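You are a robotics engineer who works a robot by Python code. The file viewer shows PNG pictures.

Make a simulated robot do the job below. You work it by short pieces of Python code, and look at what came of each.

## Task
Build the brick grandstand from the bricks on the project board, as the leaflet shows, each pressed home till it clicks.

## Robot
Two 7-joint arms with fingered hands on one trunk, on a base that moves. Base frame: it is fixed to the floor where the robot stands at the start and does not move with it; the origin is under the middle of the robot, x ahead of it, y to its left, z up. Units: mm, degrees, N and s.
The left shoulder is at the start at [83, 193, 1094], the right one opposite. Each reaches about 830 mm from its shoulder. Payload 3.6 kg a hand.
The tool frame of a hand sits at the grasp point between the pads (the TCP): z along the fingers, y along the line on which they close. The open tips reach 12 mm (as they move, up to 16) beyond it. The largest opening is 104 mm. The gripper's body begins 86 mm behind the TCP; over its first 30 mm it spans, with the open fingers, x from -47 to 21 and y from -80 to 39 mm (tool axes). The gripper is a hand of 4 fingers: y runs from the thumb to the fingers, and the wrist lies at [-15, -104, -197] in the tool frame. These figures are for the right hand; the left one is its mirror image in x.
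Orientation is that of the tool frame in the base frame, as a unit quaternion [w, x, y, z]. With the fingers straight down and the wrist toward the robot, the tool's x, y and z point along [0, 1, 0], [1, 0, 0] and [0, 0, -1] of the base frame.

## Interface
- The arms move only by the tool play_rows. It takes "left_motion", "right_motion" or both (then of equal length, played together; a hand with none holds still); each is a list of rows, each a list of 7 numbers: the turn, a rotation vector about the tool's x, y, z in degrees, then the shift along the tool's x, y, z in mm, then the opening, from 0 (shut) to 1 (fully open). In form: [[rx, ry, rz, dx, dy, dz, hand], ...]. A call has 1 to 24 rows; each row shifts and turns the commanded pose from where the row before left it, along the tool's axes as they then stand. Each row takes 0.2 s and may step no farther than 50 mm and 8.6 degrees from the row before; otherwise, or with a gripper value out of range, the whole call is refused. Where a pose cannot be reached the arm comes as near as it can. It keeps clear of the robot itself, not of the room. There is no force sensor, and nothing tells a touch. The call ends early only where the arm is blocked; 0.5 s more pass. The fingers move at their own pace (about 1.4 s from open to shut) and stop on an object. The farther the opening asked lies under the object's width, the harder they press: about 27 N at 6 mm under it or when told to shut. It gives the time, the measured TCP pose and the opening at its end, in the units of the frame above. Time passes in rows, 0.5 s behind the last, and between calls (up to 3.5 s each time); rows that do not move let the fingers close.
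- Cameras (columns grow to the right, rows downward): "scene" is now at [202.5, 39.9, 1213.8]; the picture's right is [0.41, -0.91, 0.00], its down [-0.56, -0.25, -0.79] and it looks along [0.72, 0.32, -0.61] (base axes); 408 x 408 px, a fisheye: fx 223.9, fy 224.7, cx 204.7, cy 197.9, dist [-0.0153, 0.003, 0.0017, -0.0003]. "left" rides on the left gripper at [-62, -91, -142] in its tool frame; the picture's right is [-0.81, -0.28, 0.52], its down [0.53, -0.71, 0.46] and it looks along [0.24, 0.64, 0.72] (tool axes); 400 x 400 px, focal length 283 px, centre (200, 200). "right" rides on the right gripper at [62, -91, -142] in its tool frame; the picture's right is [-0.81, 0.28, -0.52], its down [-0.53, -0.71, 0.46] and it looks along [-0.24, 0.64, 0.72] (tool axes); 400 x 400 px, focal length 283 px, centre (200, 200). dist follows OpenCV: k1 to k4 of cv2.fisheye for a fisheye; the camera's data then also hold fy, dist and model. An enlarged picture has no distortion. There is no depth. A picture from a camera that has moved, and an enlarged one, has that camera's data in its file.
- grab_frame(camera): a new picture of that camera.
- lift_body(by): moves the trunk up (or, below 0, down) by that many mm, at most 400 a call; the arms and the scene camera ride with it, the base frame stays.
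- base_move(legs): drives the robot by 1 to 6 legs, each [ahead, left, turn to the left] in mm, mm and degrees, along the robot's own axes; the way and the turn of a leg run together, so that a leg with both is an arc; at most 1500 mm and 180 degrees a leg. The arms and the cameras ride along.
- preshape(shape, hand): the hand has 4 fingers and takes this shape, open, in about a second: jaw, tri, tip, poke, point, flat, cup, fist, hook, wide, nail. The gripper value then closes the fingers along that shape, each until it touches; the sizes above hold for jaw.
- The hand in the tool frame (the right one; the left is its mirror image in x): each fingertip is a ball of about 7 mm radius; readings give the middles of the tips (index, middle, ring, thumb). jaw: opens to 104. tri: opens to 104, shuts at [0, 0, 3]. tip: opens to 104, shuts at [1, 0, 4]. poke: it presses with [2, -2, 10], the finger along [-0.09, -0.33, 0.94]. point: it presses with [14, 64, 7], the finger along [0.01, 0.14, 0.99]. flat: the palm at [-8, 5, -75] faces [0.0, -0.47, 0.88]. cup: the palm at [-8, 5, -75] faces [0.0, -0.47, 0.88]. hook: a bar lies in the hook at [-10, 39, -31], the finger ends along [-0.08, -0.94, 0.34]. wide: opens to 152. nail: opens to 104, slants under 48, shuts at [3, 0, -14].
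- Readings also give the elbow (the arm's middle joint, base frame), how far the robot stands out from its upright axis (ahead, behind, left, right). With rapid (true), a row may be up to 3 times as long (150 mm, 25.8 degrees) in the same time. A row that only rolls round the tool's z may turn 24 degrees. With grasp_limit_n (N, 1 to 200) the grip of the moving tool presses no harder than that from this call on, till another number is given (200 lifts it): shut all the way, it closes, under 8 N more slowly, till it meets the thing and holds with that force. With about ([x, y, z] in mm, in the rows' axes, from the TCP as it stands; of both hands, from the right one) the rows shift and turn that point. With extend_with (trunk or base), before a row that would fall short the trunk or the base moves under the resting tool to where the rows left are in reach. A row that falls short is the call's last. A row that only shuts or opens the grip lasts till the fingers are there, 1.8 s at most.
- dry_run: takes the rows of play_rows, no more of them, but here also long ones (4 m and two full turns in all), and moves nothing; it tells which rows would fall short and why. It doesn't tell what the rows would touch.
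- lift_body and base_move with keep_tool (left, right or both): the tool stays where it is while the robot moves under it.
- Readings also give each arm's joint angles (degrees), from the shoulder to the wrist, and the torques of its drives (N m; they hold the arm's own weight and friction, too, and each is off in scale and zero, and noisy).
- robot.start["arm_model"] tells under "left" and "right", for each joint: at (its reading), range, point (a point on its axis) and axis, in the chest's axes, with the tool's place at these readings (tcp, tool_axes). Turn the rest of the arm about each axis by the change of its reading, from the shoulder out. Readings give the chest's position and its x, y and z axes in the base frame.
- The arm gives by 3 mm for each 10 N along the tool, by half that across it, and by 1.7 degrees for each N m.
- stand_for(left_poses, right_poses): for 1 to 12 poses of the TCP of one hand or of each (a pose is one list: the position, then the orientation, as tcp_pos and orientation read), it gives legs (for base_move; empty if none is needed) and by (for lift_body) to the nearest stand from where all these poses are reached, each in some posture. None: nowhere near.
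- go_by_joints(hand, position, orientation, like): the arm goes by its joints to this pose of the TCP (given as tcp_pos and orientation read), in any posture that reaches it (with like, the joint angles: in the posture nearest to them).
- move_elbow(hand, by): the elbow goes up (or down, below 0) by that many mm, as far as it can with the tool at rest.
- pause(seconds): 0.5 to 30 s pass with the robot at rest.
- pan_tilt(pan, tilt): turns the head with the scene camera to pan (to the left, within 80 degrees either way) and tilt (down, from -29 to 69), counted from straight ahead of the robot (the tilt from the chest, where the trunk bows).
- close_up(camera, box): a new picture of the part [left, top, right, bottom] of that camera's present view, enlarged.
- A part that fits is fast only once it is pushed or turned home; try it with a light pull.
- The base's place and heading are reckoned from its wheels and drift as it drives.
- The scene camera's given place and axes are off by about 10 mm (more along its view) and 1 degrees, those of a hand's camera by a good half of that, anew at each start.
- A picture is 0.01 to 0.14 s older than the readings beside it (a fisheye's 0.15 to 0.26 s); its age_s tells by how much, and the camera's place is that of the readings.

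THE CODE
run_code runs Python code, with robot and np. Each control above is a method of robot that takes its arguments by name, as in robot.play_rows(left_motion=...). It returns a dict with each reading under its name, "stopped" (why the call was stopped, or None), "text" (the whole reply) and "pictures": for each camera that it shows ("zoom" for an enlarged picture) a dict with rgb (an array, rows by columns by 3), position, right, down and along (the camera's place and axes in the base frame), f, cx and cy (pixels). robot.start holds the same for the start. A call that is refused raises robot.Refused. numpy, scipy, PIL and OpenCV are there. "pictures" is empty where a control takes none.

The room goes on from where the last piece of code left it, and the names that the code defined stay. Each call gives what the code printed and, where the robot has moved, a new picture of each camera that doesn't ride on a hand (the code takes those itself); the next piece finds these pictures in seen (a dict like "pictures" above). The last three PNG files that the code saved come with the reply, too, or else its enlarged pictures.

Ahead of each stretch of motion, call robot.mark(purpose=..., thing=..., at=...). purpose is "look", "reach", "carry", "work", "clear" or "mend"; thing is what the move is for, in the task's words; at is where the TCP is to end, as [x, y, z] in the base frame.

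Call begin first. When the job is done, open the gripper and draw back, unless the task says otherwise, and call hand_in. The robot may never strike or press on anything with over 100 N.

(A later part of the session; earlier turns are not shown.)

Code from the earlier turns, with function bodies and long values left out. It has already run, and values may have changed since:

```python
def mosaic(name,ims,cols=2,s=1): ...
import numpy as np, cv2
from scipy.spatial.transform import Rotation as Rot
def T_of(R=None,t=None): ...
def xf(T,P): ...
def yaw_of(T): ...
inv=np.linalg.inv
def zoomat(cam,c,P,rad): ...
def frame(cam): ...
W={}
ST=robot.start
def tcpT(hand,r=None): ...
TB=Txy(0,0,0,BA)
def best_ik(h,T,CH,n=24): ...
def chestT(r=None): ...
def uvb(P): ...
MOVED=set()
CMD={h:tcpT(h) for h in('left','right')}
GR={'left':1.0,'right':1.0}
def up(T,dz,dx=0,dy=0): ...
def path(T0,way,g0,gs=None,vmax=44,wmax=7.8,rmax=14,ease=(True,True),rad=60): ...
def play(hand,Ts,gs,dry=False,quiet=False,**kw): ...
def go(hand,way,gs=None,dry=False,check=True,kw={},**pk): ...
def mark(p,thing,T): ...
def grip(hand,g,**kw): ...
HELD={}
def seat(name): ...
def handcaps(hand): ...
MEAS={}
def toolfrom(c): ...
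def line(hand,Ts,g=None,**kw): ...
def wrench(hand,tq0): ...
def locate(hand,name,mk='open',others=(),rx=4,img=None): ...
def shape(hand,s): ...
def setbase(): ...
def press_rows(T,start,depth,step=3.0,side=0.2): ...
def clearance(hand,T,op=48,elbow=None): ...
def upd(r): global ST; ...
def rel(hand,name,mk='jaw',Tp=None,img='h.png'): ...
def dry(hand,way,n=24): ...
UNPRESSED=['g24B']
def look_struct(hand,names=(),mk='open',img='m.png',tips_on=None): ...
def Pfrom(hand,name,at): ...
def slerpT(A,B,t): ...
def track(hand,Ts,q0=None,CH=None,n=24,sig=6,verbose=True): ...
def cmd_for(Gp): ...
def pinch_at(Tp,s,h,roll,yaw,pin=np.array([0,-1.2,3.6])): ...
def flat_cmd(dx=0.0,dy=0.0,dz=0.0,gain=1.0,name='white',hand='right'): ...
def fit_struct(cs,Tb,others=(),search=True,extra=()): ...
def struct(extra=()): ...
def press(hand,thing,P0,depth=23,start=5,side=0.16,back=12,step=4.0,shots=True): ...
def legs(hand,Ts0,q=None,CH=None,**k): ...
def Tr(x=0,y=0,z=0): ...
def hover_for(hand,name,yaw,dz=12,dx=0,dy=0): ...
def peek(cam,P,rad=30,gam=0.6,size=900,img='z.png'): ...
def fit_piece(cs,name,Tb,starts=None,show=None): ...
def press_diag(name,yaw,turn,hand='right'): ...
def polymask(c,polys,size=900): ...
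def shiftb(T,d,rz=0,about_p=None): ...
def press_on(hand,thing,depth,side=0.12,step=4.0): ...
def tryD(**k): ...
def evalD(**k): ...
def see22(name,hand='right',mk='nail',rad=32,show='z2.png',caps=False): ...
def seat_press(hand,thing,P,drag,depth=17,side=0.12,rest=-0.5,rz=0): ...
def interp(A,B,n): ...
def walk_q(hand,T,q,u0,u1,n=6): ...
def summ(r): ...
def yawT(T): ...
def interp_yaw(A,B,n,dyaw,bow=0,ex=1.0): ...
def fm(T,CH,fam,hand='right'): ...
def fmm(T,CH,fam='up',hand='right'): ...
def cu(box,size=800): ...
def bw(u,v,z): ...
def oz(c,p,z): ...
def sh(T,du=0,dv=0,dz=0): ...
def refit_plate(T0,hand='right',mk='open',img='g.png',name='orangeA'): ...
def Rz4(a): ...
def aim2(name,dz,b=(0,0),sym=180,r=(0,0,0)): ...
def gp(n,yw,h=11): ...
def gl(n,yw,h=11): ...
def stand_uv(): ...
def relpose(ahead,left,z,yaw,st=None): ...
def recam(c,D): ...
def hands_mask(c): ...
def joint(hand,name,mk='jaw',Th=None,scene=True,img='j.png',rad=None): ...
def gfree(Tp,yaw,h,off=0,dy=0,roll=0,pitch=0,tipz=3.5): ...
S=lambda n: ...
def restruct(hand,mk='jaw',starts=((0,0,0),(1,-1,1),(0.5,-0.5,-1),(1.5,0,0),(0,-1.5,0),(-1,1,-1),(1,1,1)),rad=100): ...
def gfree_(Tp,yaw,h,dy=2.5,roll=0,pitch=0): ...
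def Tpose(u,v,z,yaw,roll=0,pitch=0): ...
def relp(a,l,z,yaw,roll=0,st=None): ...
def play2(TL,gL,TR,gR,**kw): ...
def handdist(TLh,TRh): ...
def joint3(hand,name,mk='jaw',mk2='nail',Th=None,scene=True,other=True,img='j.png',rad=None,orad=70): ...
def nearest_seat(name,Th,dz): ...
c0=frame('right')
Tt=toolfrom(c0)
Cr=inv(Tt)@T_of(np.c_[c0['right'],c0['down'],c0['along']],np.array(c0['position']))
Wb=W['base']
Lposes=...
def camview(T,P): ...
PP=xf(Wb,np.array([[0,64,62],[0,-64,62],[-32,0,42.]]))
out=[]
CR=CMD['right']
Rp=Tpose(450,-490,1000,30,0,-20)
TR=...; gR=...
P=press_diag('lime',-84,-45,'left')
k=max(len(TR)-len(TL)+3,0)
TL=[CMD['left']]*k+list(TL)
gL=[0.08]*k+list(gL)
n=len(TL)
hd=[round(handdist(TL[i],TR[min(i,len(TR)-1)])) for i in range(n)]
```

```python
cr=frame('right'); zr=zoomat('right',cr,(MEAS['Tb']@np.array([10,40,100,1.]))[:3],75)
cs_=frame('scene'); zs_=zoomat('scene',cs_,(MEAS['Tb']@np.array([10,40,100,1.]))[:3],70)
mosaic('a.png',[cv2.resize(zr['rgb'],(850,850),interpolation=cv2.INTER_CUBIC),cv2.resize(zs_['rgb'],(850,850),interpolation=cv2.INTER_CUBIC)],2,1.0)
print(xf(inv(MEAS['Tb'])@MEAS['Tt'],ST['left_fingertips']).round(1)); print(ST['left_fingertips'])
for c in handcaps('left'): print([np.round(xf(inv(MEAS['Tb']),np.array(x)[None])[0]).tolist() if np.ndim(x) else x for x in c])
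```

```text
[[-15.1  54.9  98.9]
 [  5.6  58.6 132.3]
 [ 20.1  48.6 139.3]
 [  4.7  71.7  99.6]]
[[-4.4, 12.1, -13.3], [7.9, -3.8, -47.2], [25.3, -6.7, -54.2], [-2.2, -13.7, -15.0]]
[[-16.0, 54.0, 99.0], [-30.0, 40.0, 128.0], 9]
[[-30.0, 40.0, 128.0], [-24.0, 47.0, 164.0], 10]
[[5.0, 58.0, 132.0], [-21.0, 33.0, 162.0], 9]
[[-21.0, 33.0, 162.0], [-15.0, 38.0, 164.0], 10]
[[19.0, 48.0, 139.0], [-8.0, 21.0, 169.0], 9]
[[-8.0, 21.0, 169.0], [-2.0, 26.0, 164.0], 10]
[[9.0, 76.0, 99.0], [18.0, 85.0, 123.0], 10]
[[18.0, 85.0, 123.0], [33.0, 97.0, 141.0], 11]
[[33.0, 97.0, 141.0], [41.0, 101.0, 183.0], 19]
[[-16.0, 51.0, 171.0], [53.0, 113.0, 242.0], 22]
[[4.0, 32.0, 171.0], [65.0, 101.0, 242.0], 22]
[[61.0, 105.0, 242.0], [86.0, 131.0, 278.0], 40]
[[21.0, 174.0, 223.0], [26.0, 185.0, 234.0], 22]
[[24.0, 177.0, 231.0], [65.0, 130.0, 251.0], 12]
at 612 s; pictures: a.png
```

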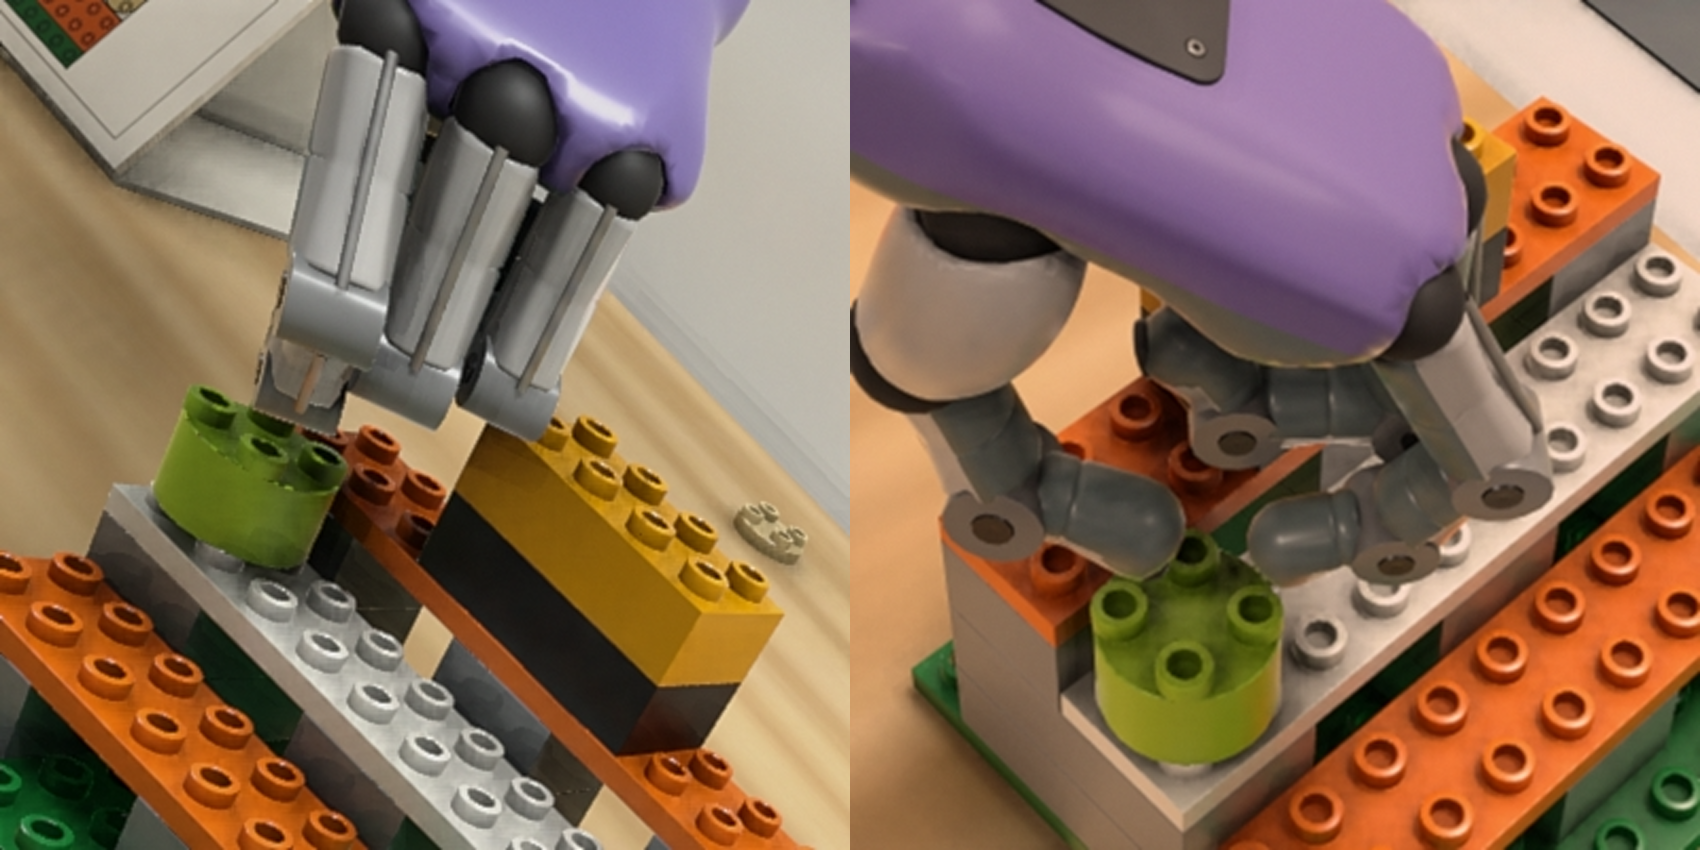

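```python
def ray_(c,px,size=850):
    s=c['rgb'].shape[1]/size; x=(px[0]*s-c['cx'])/c['f']; y=(px[1]*s-c['cy'])/c['f']
    d=np.array(c['along'])+x*np.array(c['right'])+y*np.array(c['down']); return np.array(c['position'],float),d/np.linalg.norm(d)
def hit_toolx(c,px,x0,D):
    p,d=ray_(recam(c,inv(D)),px); Ti=inv(MEAS['Tt']); p=xf(Ti,p[None])[0]; d=Ti[:3,:3]@d
    return p+d*(x0-p[0])/d[0]
def hit_tooly(c,px,y0,D):
    p,d=ray_(recam(c,inv(D)),px); Ti=inv(MEAS['Tt']); p=xf(Ti,p[None])[0]; d=Ti[:3,:3]@d
    return p+d*(y0-p[1])/d[1]
for nm,px,x0 in [('mid DIP',(390,440),1),('mid PIP',(555,440),2),('idx DIP',(540,563),-12),('idx PIP',(650,495),-14),('thumb IP',(130,527),-10)]:
    print(nm,hit_toolx(zs_,px,x0,MEAS['Ds']).round(1))
for nm,px in [('idx PIP',(335,322)),('mid PIP',(405,390)),('ring PIP',(512,400)),('ring PIP outer low',(548,440)),('mid outer low',(440,428))]:
    print(nm,[hit_tooly(zr,px,y0,MEAS['Do']).round(1).tolist() for y0 in (30,38)])
```

```text
mid DIP [  1.    3.8 -34. ]
mid PIP [  2.   29.1 -33.1]
idx DIP [-12.   26.7 -20.6]
idx PIP [-14.   42.5 -40.4]
thumb IP [-10.  -36.3 -26.1]
idx PIP [[1.2, 30.0, -29.0], [0.8, 38.0, -31.4]]
mid PIP [[16.2, 30.0, -24.0], [15.4, 38.0, -26.5]]
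ring PIP [[33.7, 30.0, -32.3], [32.5, 38.0, -34.6]]
ring PIP outer low [[42.6, 30.0, -28.7], [41.3, 38.0, -31.1]]
mid outer low [[24.3, 30.0, -20.6], [23.4, 38.0, -23.2]]
at 612 s; pictures: none, as the robot has not moved
```

```python
def turn_about_tips(hand,T,deg):
    tp=xf(T,ST[hand+'_fingertips'])[[0,3]].mean(0); R=np.eye(4); R[:3,:3]=Rot.from_euler('z',deg,degrees=True).as_matrix()
    return Tr(*tp)@R@Tr(*(-tp))@T
P=Pfrom('left','lime',(0,0))
P2=turn_about_tips('left',P,-38)
print(yawT(P),yawT(P2))
Ts=[slerpT(CMD['left'],up(P2,15),t) for t in np.linspace(0.2,1,5)]+[P2,up(P2,-15)]
r=track('left',Ts); print(clearance('left',P2,op=20,elbow=bw(*r[-2][4])),handdist(P2,CMD['right']))
dry('left',[up(P2,15),up(P2,-15)]);
```

```text
-129.1620394656939 -167.1620394656939
  m 36 step 9 err 0.0 [ 92.  25. -62.  97.  94. -79. -41.] [ 637.  123. 1057.]
  m 30 step 8 err 0.0 [ 91.  22. -59.  93.  95. -85. -50.] [ 631.  108. 1049.]
  m 31 step 9 err 0.0 [ 96.  22. -66.  89. 102. -84. -58.] [ 638.  101. 1072.]
  m 30 step 9 err 0.0 [101.  20. -72.  85. 109. -85. -67.] [ 642.   91. 1093.]
  m 30 step 9 err 0.0 [106.  19. -80.  80. 116. -85. -76.] [ 644.   78. 1116.]
  m 31 step 1 err 0.0 [105.  19. -80.  80. 115. -84. -78.] [ 642.   79. 1108.]
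  m 32 step 1 err 0.0 [103.  19. -81.  79. 114. -83. -79.] [ 641.   79. 1101.]
  m 32 step 1 err 0.0 [103.  19. -81.  79. 114. -83. -79.] [ 641.   79. 1101.]
  min margin 30, max step 9, max err 0.0
{'panel': (122, 'forearm'), 'strut': (163, 'forearm'), 'wall': (310, 'forearm')} 202.61923060423547
every row is in reach
left fingertips at the last pose, as now bent (base frame): [[585.0, -33.0, 923.0], [606.0, -35.0, 957.0], [617.0, -48.0, 965.0], [607.0, -22.0, 924.0]]
at 612 s; pictures: scene
```

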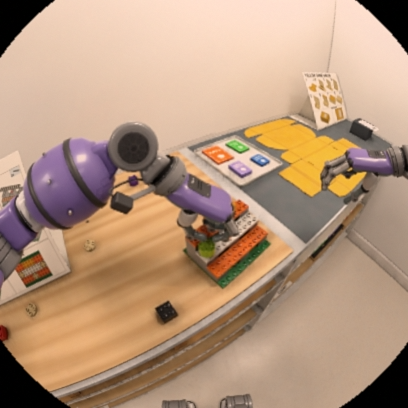

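```python
P2=turn_about_tips('left',P,-42)
mark('reach','lime round brick',up(P2,12))
Ts=[slerpT(CMD['left'],up(P2,12),t) for t in (0.12,0.3,0.49,0.68,0.86,0.97,1.0)]
play('left',Ts,[0.02]*len(Ts))
print(ST['left_fingertips'])
Tb=look_struct('left',[],mk='nail',tips_on='lime'); setbase()
```

```text
left t 614.1 uv [ 554.62 -221.33  937.5 ] meas-cmd(tool) [ 1.48  1.46 -1.11  0.25 -0.01  0.18] w 7.2 q [99.5, 15.2, -69.0, 78.3, 107.7, -94.4, -77.3] elb [ 632.   64. 1084.] chest z 1181.2
[[-4.1, 10.1, -14.5], [8.8, -3.9, -48.9], [25.0, -6.5, -57.3], [-2.1, -12.2, -15.0]]
struct n 1082/1374 rms 1.08 sd [0.08 0.11 0.12 0.07 0.05 0.05] vs map [-1.79 -0.93  0.28 -0.05 -0.13 -0.09] uv [ 558.85 -281.54  857.93] 5.74
tips [[-10.0, 1.1, 44.5], [12.4, 0.3, 44.3]]
at 614 s; pictures: scene, m.png
```

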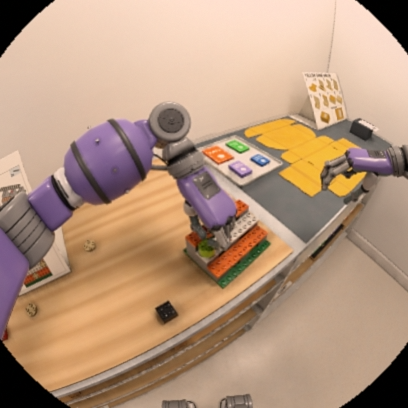

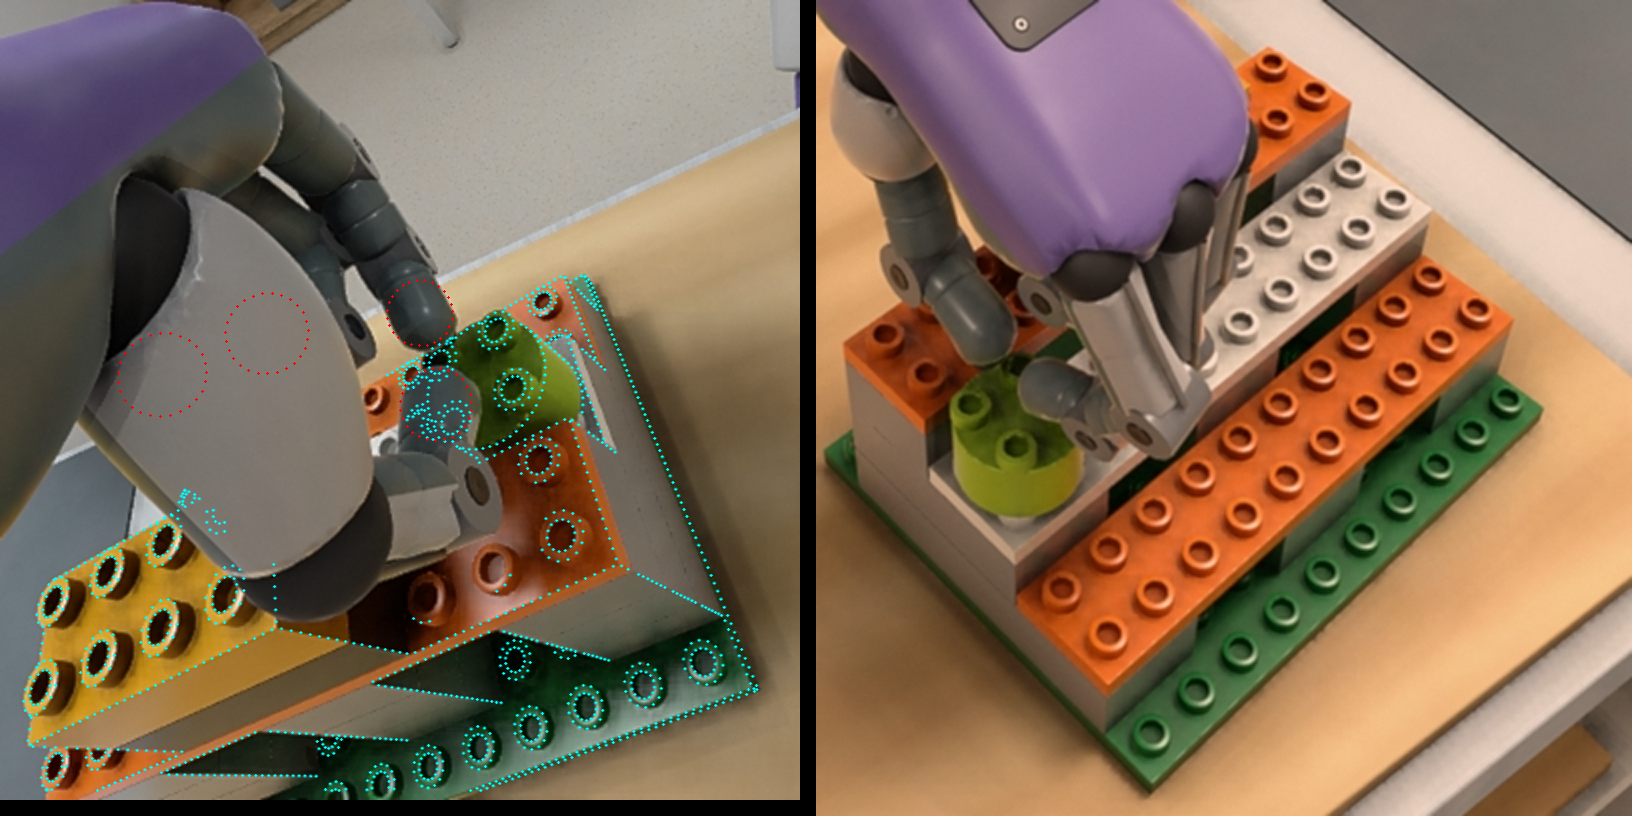

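```python
grip('left',0.02,grasp_limit_n=20)
print(ST['left_fingertips'])
```

```text
grip 2.6 [[-3.4, 6.2, -14.8], [8.9, -3.6, -48.3], [24.7, -7.5, -55.9], [-2.3, -8.5, -16.5]] None
[[-3.4, 6.2, -14.8], [8.9, -3.6, -48.3], [24.7, -7.5, -55.9], [-2.3, -8.5, -16.5]]
at 615 s; pictures: scene
```

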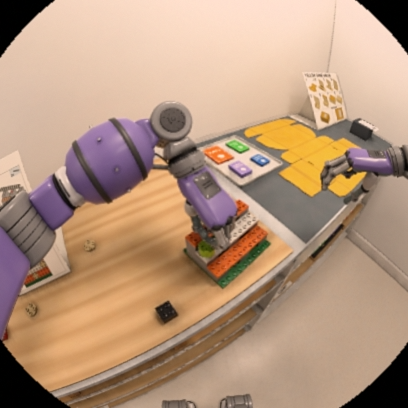

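```python
def press2(hand,thing,P0,depth=16,start=6,side=0.13,back=12,step=4.0,**kw):
    mark('work',thing,up(P0,-4)); tq0=np.array(ST[hand+'_joint torques'],float)
    r=line(hand,[up(P0,start)]+press_rows(P0,start,depth,step=step,side=side),**kw)
    w,dt=wrench(hand,tq0); print('force(tool)',w.round(1),'tips',np.array(ST[hand+'_fingertips'])[[0,3]].tolist(),r['stopped'])
    p=(W['base']@np.array([0,0,0,1.]))[:3]; p=xf(tcpT(hand),ST[hand+'_fingertips'])[[0,3]].mean(0)+[0,0,-12]
    o='right' if hand=='left' else 'left'
    mosaic('p.png',[cv2.resize(zoomat(cm,frame(cm),p,42)['rgb'],(660,660),interpolation=cv2.INTER_CUBIC) for cm in (hand,'scene',o)],3,1.0)
    if back:
        mark('clear',thing,up(P0,back))
        way=[] if r['stopped'] else [press_rows(P0,-depth*0.55+step,depth*0.55,step=step,side=side)[-1],up(P0,0)]
        line(hand,way+[up(P0,back*0.6),up(P0,back)],quiet=True)
Tb=look_struct('left',[],mk='nail',tips_on='lime'); setbase()
P=Pfrom('left','lime',(0,0))
press2('left','lime round brick',P,depth=16,grasp_limit_n=1)
UNPRESSED.remove('lime')
Tb=look_struct('left',[],mk='nail',tips_on='lime',img='m.png'); setbase()
MEAS.pop('Ds',None); MEAS.pop('Do',None)
T=joint3('left','lime',mk='nail',mk2='open',Th=nearest_seat('lime',W['lime'],0.5))
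```

```text
struct n 1107/1376 rms 1.09 sd [0.07 0.11 0.12 0.07 0.05 0.05] vs map [ 0.25  0.38 -0.14 -0.08 -0.09  0.26] uv [ 559.06 -281.14  857.79] 6.0
tips [[-6.0, 0.4, 44.9], [8.8, 0.1, 46.2]]
left t 616.4 uv [ 553.76 -220.73  922.9 ] meas-cmd(tool) [  0.56   3.49 -16.77   0.04   0.53   0.13] w 8.8 q [97.7, 15.1, -69.2, 77.7, 106.3, -93.4, -78.9] elb [ 629.   68. 1074.] chest z 1182.5
force(tool) [ -6.9   9.3 -32.6] tips [[-5.0, 8.2, -16.8], [-2.8, -9.1, -18.6]] None
struct n 1081/1380 rms 0.99 sd [0.07 0.11 0.12 0.07 0.05 0.05] vs map [ 1.21 -0.82  0.43 -0.09 -0.14 -0.04] uv [ 560.34 -281.83  858.22] 5.96
tips [[-10.8, 1.1, 41.8], [8.3, 1.1, 42.9]]
scene struct n 3602/4116 rms 0.74 sd [0.08 0.12 0.16 0.05 0.07 0.03] [0.1 4.4 3.4 0.2 0.2 0. ]
other struct n 1767/1917 rms 0.98 sd [0.23 0.21 0.15 0.07 0.09 0.08] [ 1.   2.6  0.6  0.2  0.1 -0. ]
JOINT3 lime [0.14 0.08 0.14] [ 0.12 -0.08  0.39] n 337/433 rms 1.13 sd [0.17 0.19 0.06 0.43 0.39 0.44]
at 618 s; pictures: scene, p.png, m.png, j.png
```

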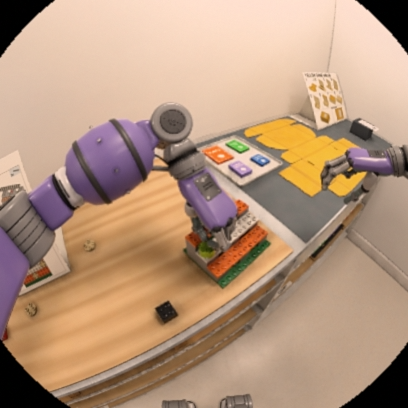

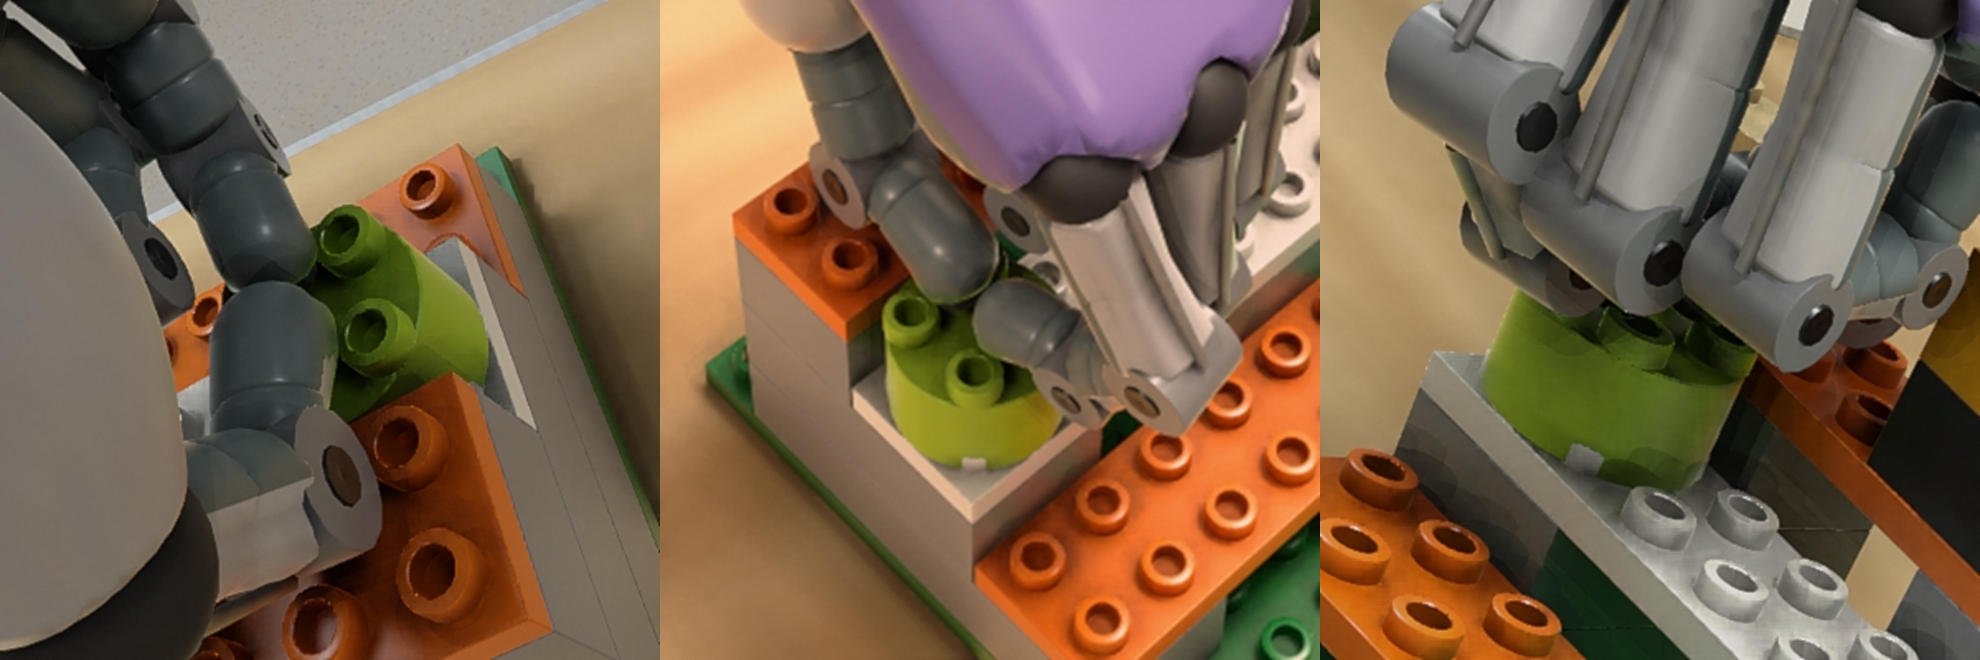

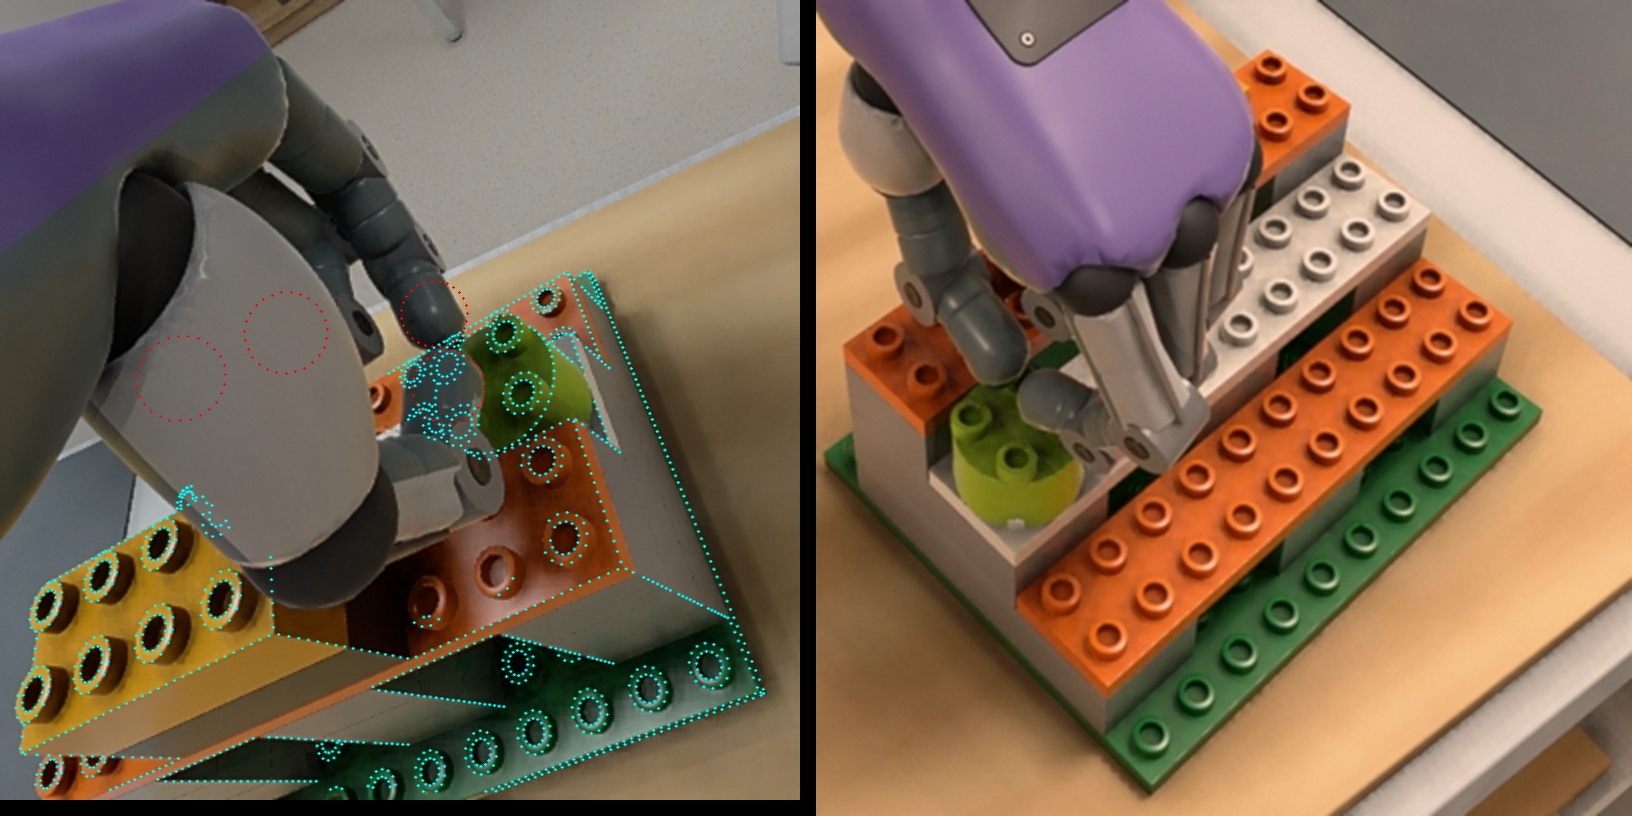

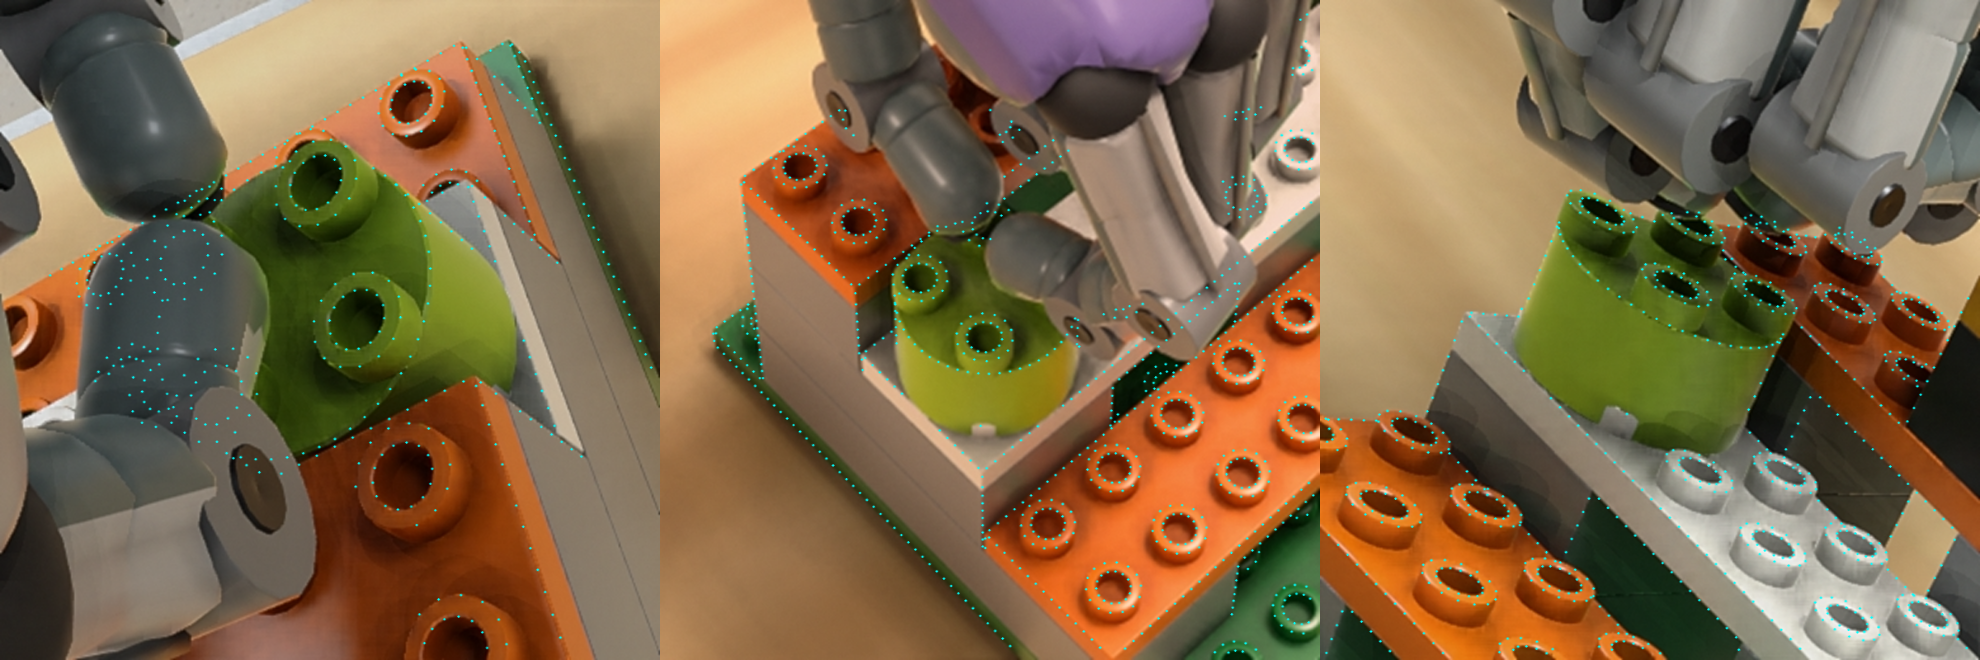

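```python
W['lime']=W['base']@seat('lime')
print(uvb(W['redR'][:3,3]),yaw_of(inv(TB)@W['redR']),uvb(W['purple'][:3,3]),yaw_of(inv(TB)@W['purple']))
yr=yaw_of(inv(TB)@W['redR'])
CL=CMD['left']; U=up(CL,50)
for k in (-90,0,90):
  for roll in (0,10):
    yw=-50+k
    G=gfree(W['redR'],yw,12.5,0,1.8,roll,0,3.5)
    Ts,gs=path(U,[up(G,110),up(G,40),G],0.4,None); r=track('left',Ts,verbose=False)
    Pl=gfree(W['base']@seat('redR'),-94,16,0,1.8,roll,0,3.5)
    Ts2,gs=path(G,[up(G,100),sh(Pl,-20,60,80),Pl],0.4,None); r2=track('left',Ts2,q0=r[-1][3],verbose=False)
    print(yw,roll,summ(r),r[-1][3].round(),r[-1][4].round(),clearance('left',G,elbow=bw(*r[-1][4])),'|',summ(r2),r2[-1][3].round())
```

```text
[[530.51 385.14 858.68]] -40.21709086253839 [[ 915.76 -197.13  858.68]] -5.101655813672136
-140 0 m 11 step 13 err 0.0 [  94.  123. -100.  109.  123.  -82. -135.] [ 375.  476. 1224.] {'panel': (145, 'thumb'), 'strut': (146, 'thumb'), 'wall': (368, 'forearm')} | m 0 step 21 err 21.7 [ 95.  19. -75. 105.  59. -66.  19.]
-140 10 m 9 step 15 err 0.0 [ 103.  128. -105.  108.  124.  -83. -144.] [ 340.  479. 1207.] {'panel': (151, 'thumb'), 'strut': (146, 'thumb'), 'wall': (390, 'wrist')} | m 0 step 20 err 78.1 [109.  19. -93. 110.  52. -61.  33.]
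-50 0 m 0 step 36 err 75.3 [  95.  146. -112.  122.  140.  -35.  -86.] [ 252.  454. 1254.] {'panel': (135, 'ring'), 'strut': (149, 'finger'), 'wall': (437, 'ring')} | m 0 step 19 err 208.3 [-26. 147.  31. 116. 164.  14. -39.]
-50 10 m 0 step 58 err 117.7 [  89.  147. -115.  128.  150.  -21. -104.] [ 257.  447. 1279.] {'panel': (142, 'ring'), 'strut': (151, 'finger'), 'wall': (443, 'ring')} | m 0 step 19 err 232.9 [-21. 147.  31. 125. 164.  31. -57.]
40 0 m 0 step 90 err 249.9 [ -20.  138.  -69.  144.  -28.  -69. -149.] [ 609.  279. 1306.] {'panel': (138, 'finger'), 'strut': (138, 'finger'), 'wall': (361, 'forearm')} | m 0 step 29 err 262.5 [ -25.  147.   26.  115.  -43.  -16. -172.]
40 10 m 0 step 97 err 198.2 [ -26.  147.  -60.  144.  -14.  -63. -152.] [ 628.  225. 1303.] {'panel': (134, 'finger'), 'strut': (136, 'finger'), 'wall': (342, 'forearm')} | m 0 step 18 err 304.7 [ -21.  147.   21.  122.  -33.  -29. -172.]
at 618 s; pictures: none, as the robot has not moved
```

```python
for yw in (-135,-140,-150):
  for roll,pt in ((0,0),(-10,0),(0,-8),(0,8),(10,0)):
    G=gfree(W['redR'],yw,12.5,0,1.8,roll,pt,3.5); b=best_ik('left',G,chestT(),n=60)
    print(yw,roll,pt,[None if x is None else np.round(x).tolist() for x in b][:2],None if b[2] is None else uvb(b[2])[0].round())
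G=gfree(W['redR'],-140,12.5,0,1.8,0,0,3.5)
way=[U,Tpose(620,40,1000,-150),Tpose(590,260,980,-142),up(G,45),G]
Ts,gs=path(CL,way,0.4,None); r=track('left',Ts)
print([clearance('left',T,op=104,elbow=bw(*o[4]))['panel'] for T,o in zip(Ts,r)][::2])
dry('left',way)
Pl=gfree(W['base']@seat('redR'),-94,16,0,1.8,0,0,3.5)
way2=[up(G,50),Tpose(590,260,980,-135),Tpose(600,20,1000,-115),sh(Pl,-15,50,95),up(Pl,25),Pl]
Ts2,gs=path(G,way2,0.4,None); r2=track('left',Ts2,q0=r[-1][3])
```

```text
-135 0 0 [33.0, [130.0, 31.0, 111.0, 109.0, -124.0, -82.0, 129.0]] [ 659.  198. 1213.]
-135 -10 0 [29.0, [76.0, 118.0, -90.0, 108.0, 127.0, -78.0, -127.0]] [ 419.  463. 1251.]
-135 0 -8 [29.0, [65.0, 118.0, -90.0, 101.0, -36.0, 76.0, 31.0]] [ 435.  454. 1267.]
-135 0 8 [27.0, [141.0, 31.0, 111.0, 117.0, -123.0, -68.0, 129.0]] [ 649.  202. 1259.]
-135 10 0 [26.0, [127.0, 35.0, 110.0, 108.0, -120.0, -89.0, 117.0]] [ 657.  222. 1200.]
-140 0 0 [34.0, [135.0, 32.0, 113.0, 109.0, -129.0, -75.0, 130.0]] [ 654.  203. 1235.]
-140 -10 0 [32.0, [133.0, 26.0, 115.0, 110.0, -132.0, -72.0, 140.0]] [ 658.  174. 1229.]
-140 0 -8 [30.0, [65.0, 117.0, -88.0, 102.0, -39.0, 78.0, 30.0]] [ 439.  453. 1264.]
-140 0 8 [27.0, [133.0, 27.0, 110.0, 117.0, -119.0, -72.0, 121.0]] [ 657.  179. 1232.]
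-140 10 0 [23.0, [121.0, 32.0, 109.0, 108.0, -117.0, -92.0, 112.0]] [ 661.  204. 1175.]
-150 0 0 [33.0, [123.0, 24.0, 110.0, 111.0, -122.0, -81.0, 116.0]] [ 663.  159. 1184.]
-150 -10 0 [32.0, [127.0, 21.0, 114.0, 112.0, -129.0, -72.0, 130.0]] [ 660.  140. 1206.]
-150 0 -8 [31.0, [66.0, 116.0, -86.0, 103.0, -46.0, 81.0, 28.0]] [ 444.  454. 1258.]
-150 0 8 [26.0, [124.0, 22.0, 109.0, 118.0, -114.0, -77.0, 110.0]] [ 662.  146. 1189.]
-150 10 0 [24.0, [73.0, 123.0, -93.0, 108.0, -45.0, 73.0, 19.0]] [ 401.  460. 1272.]
  m 26 step 9 err 0.0 [107.  17. -78.  79. 117. -89. -79.] [ 643.   70. 1118.]
  m 30 step 9 err 0.0 [114.  29. -83.  91. 124. -85. -75.] [ 661.  130. 1156.]
  m 30 step 9 err 0.0 [112.  46. -79. 104. 124. -85. -71.] [ 658.  223. 1152.]
  m 30 step 9 err 0.0 [115.  63. -82. 112. 127. -85. -74.] [ 629.  311. 1166.]
  m 27 step 8 err 0.0 [111.  80. -78. 117. 128. -88. -79.] [ 576.  385. 1167.]
  m 24 step 8 err 0.0 [107.  96. -77. 120. 129. -91. -90.] [ 507.  439. 1178.]
  m 25 step 10 err 0.0 [  90.  112.  -70.  119.  132.  -90. -107.] [ 437.  465. 1221.]
  m 25 step 7 err 0.0 [  89.  122.  -82.  116.  129.  -88. -124.] [ 387.  471. 1242.]
  m 22 step 5 err 0.0 [  90.  125.  -94.  111.  126.  -84. -135.] [ 371.  472. 1242.]
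  m 24 step 1 err 0.0 [  89.  123.  -98.  109.  125.  -80. -137.] [ 382.  473. 1235.]
  m 24 step 1 err 0.0 [  89.  123.  -98.  109.  125.  -80. -137.] [ 382.  473. 1235.]
  min margin 22, max step 10, max err 0.0
[(128, 'forearm'), (132, 'forearm'), (125, 'forearm'), (100, 'thumb'), (93, 'thumb'), (102, 'thumb'), (114, 'thumb'), (128, 'thumb'), (135, 'thumb'), (129, 'thumb')]
every row is in reach
left fingertips at the last pose, as now bent (base frame): [[375.0, 529.0, 890.0], [392.0, 533.0, 923.0], [408.0, 527.0, 932.0], [385.0, 544.0, 891.0]]
  m 23 step 3 err 0.0 [  89.  124.  -95.  110.  126.  -82. -136.] [ 375.  472. 1240.]
  m 23 step 8 err 0.0 [  89.  124.  -83.  115.  130.  -87. -125.] [ 377.  471. 1247.]
  m 25 step 8 err 0.0 [  82.  117.  -68.  119.  135.  -83. -109.] [ 421.  463. 1249.]
  m 20 step 10 err 0.0 [ 68. 111. -50. 124. 138. -72. -91.] [ 465.  448. 1252.]
  m 16 step 16 err 0.0 [ 50.  98. -22. 128. 129. -66. -64.] [ 520.  428. 1211.]
  m 14 step 13 err 0.0 [ 75.  72. -36. 130. 108. -75. -31.] [ 584.  368. 1112.]
  m 13 step 11 err 0.0 [ 91.  58. -53. 131.  94. -73.  -8.] [ 629.  295. 1103.]
  m 17 step 9 err 0.0 [ 93.  39. -56. 127.  78. -79.  11.] [ 648.  196. 1078.]
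  m 26 step 6 err 0.0 [ 99.  25. -66. 118.  66. -78.  24.] [ 647.  114. 1085.]
  m 37 step 4 err 0.0 [ 89.  17. -65. 107.  57. -76.  16.] [ 619.   84. 1033.]
  m 39 step 1 err 0.0 [ 87.  17. -66. 105.  54. -73.  14.] [ 614.   86. 1022.]
  m 39 step 1 err 0.0 [ 87.  17. -66. 105.  54. -73.  14.] [ 614.   86. 1022.]
  min margin 13, max step 20, max err 0.0
at 618 s; pictures: scene
```

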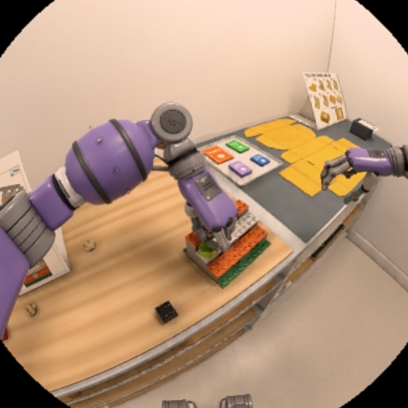

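```python
mark('reach','red round brick',G)
way=[U,Tpose(620,40,1000,-150),Tpose(590,260,985,-142),up(G,62)]
go('left',way,[0.02,0.1,0.3,0.4])
shape('left','tri')
T=locate('left','redR',mk='open',rx=8,img='l.png')
print(ST['left_joint angles'],uvb(np.array(ST['left_elbow'])))
```

```text
18 rows: every row is in reach
left t 621.8 uv [528.95 384.43 937.6 ] meas-cmd(tool) [-0.45 -0.15 -0.92  0.11 -0.03  0.01] w 40.4 q [86.1, 128.4, -86.7, 112.5, 129.2, -87.3, -134.8] elb [ 361.  467. 1265.] chest z 1179.9
tri 99.0 [[-8.2, 55.7, 4.4], [9.0, 56.0, 3.8], [24.4, -7.5, -56.2], [-0.5, -57.8, 1.5]] None
redR vs map [ 1.35 -4.87 -2.42  0.    0.   -0.09] score 0.57 n 194/199 rms 1.02 sd [0.21 0.44 0.84 0.42]
[86.1, 128.4, -86.7, 112.5, 129.1, -87.3, -134.8] [[ 360.52  466.83 1264.8 ]]
at 623 s; pictures: scene, l.png
```

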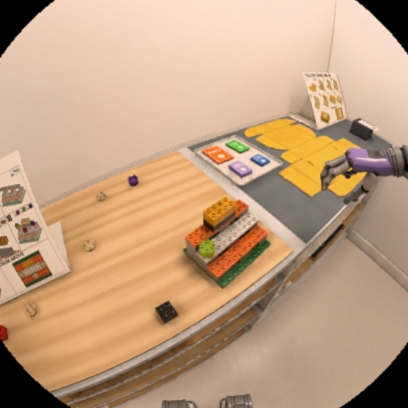

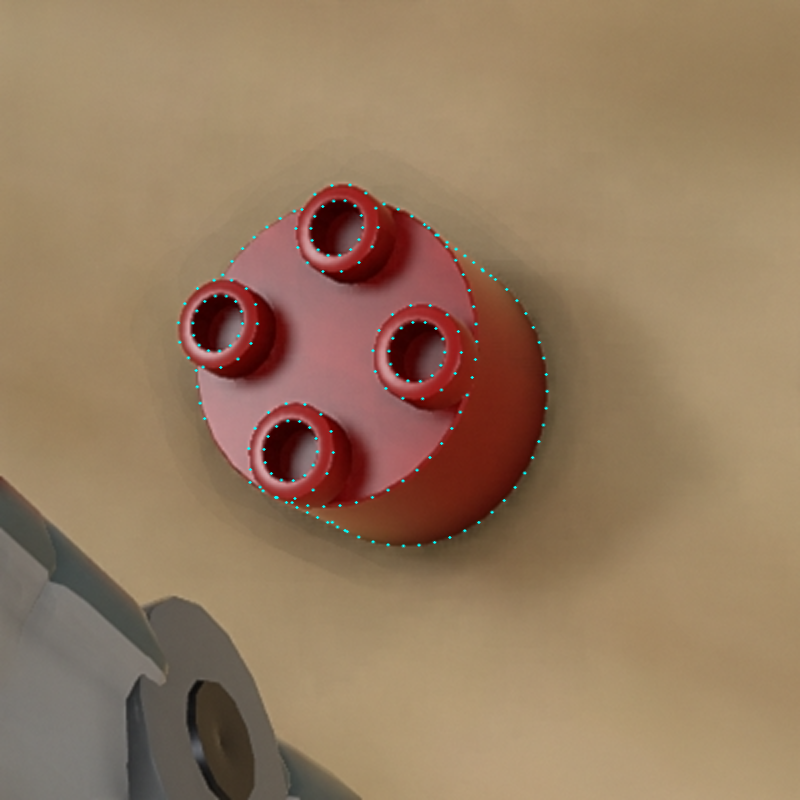

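```python
W['redR']=T
G=gfree(W['redR'],-142,12.8,0,1.0,0,0,3.5)
mark('reach','red round brick',G)
go('left',[up(G,25),G],[0.46,0.42],vmax=13,check=False,kw=dict(grasp_limit_n=20))
Th,H=rel('left','redR',mk='open',Tp=W['redR'])
```

```text
left t 624.8 uv [528.85 379.62 872.9 ] meas-cmd(tool) [ 1.02 -0.79 -0.34  0.08 -0.14  0.07] w 40.9 q [86.0, 121.5, -96.5, 110.3, 125.2, -78.0, -138.2] elb [ 393.  473. 1241.] chest z 1179.9
redR n 183/189 rms 0.92 sd [0.3  0.58 0.61 0.56 0.61 0.47] uv [528.  379.4 855.7] tilt [ -0.05  -0.07 -40.25] 
 tips in piece [[-14.1, -27.6, 12.7], [2.3, -30.3, 13.0], [5.9, 27.3, 14.0]] w 40.9 tips [[-7.8, 28.9, 4.0], [8.8, 28.2, 3.6], [0.6, -28.9, 2.6]] tq [-0.81, 9.45, 3.63, -0.21, 0.62, -0.31, 0.12]
at 625 s; pictures: scene, h.png
```

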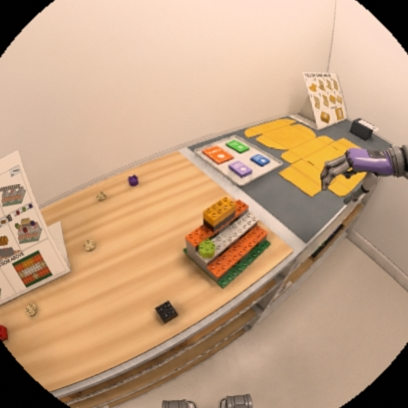

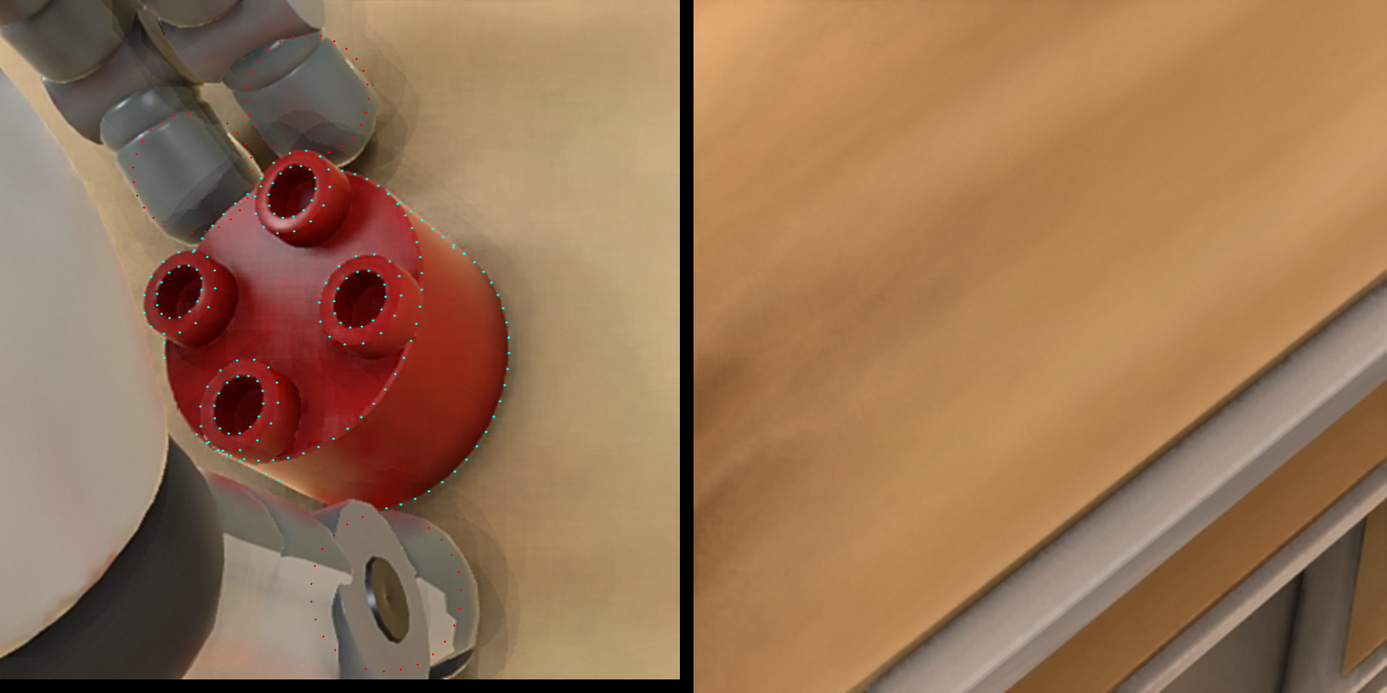

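```python
grip('left',0,grasp_limit_n=5)
upd(robot.pause(seconds=0.5)); print(ST['left_grip_width'],ST['left_fingertips'])
Th,H=rel('left','redR','jaw',Tp=Th,img='g.png'); HELD['left']=('redR',H); MOVED.add('redR')
tp=np.array(ST['left_fingertips']); assert 38<tp[:2,1].mean()-tp[3,1]<46
C0=CMD['left']; mark('carry','red round brick',up(C0,32))
line('left',[up(C0,z) for z in (2,6,13,23,32)])
Th,H=rel('left','redR',Tp=tcpT('left')@H); HELD['left']=('redR',H)
```

```text
grip 22.4 [[-8.8, 18.9, 5.6], [9.0, 18.5, 5.0], [25.4, -7.5, -54.9], [1.4, -22.7, 3.8]] None
21.0 [[-8.8, 18.9, 5.6], [8.8, 17.8, 4.5], [25.5, -6.6, -60.2], [1.3, -22.2, 3.6]]
redR n 121/126 rms 0.74 sd [0.33 1.05 1.1  0.83 0.65 0.56] uv [528.2 379.7 855.8] tilt [ -0.05   0.23 -42.79] 
 tips in piece [[-12.2, -18.5, 11.2], [5.4, -20.2, 12.3], [4.3, 20.5, 13.3]] w 21.0 tips [[-8.8, 18.9, 5.6], [8.8, 17.8, 4.5], [1.3, -22.2, 3.6]] tq [-0.4, 8.08, 2.99, -0.53, 0.63, -0.28, 0.13]
left t 627.9 uv [528.53 380.57 903.5 ] meas-cmd(tool) [ 0.08 -1.12  1.06  0.08 -0.14  0.07] w 21.9 q [85.6, 124.8, -91.4, 112.0, 126.7, -82.5, -136.8] elb [ 377.  467. 1255.] chest z 1179.9
redR n 120/127 rms 0.79 sd [0.32 1.07 1.13 0.83 0.61 0.57] uv [528.2 380.5 888.2] tilt [ -0.26  -0.55 -42.4 ] 
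 tips in piece [[-13.1, -18.5, 13.5], [5.2, -19.8, 12.3], [4.0, 19.3, 13.8]] w 21.9 tips [[-9.5, 19.5, 3.4], [8.8, 17.8, 4.5], [1.1, -20.6, 3.1]] tq [-1.21, 9.33, 4.43, -0.81, 0.86, -0.32, 0.14]
at 628 s; pictures: scene, g.png, h.png
```

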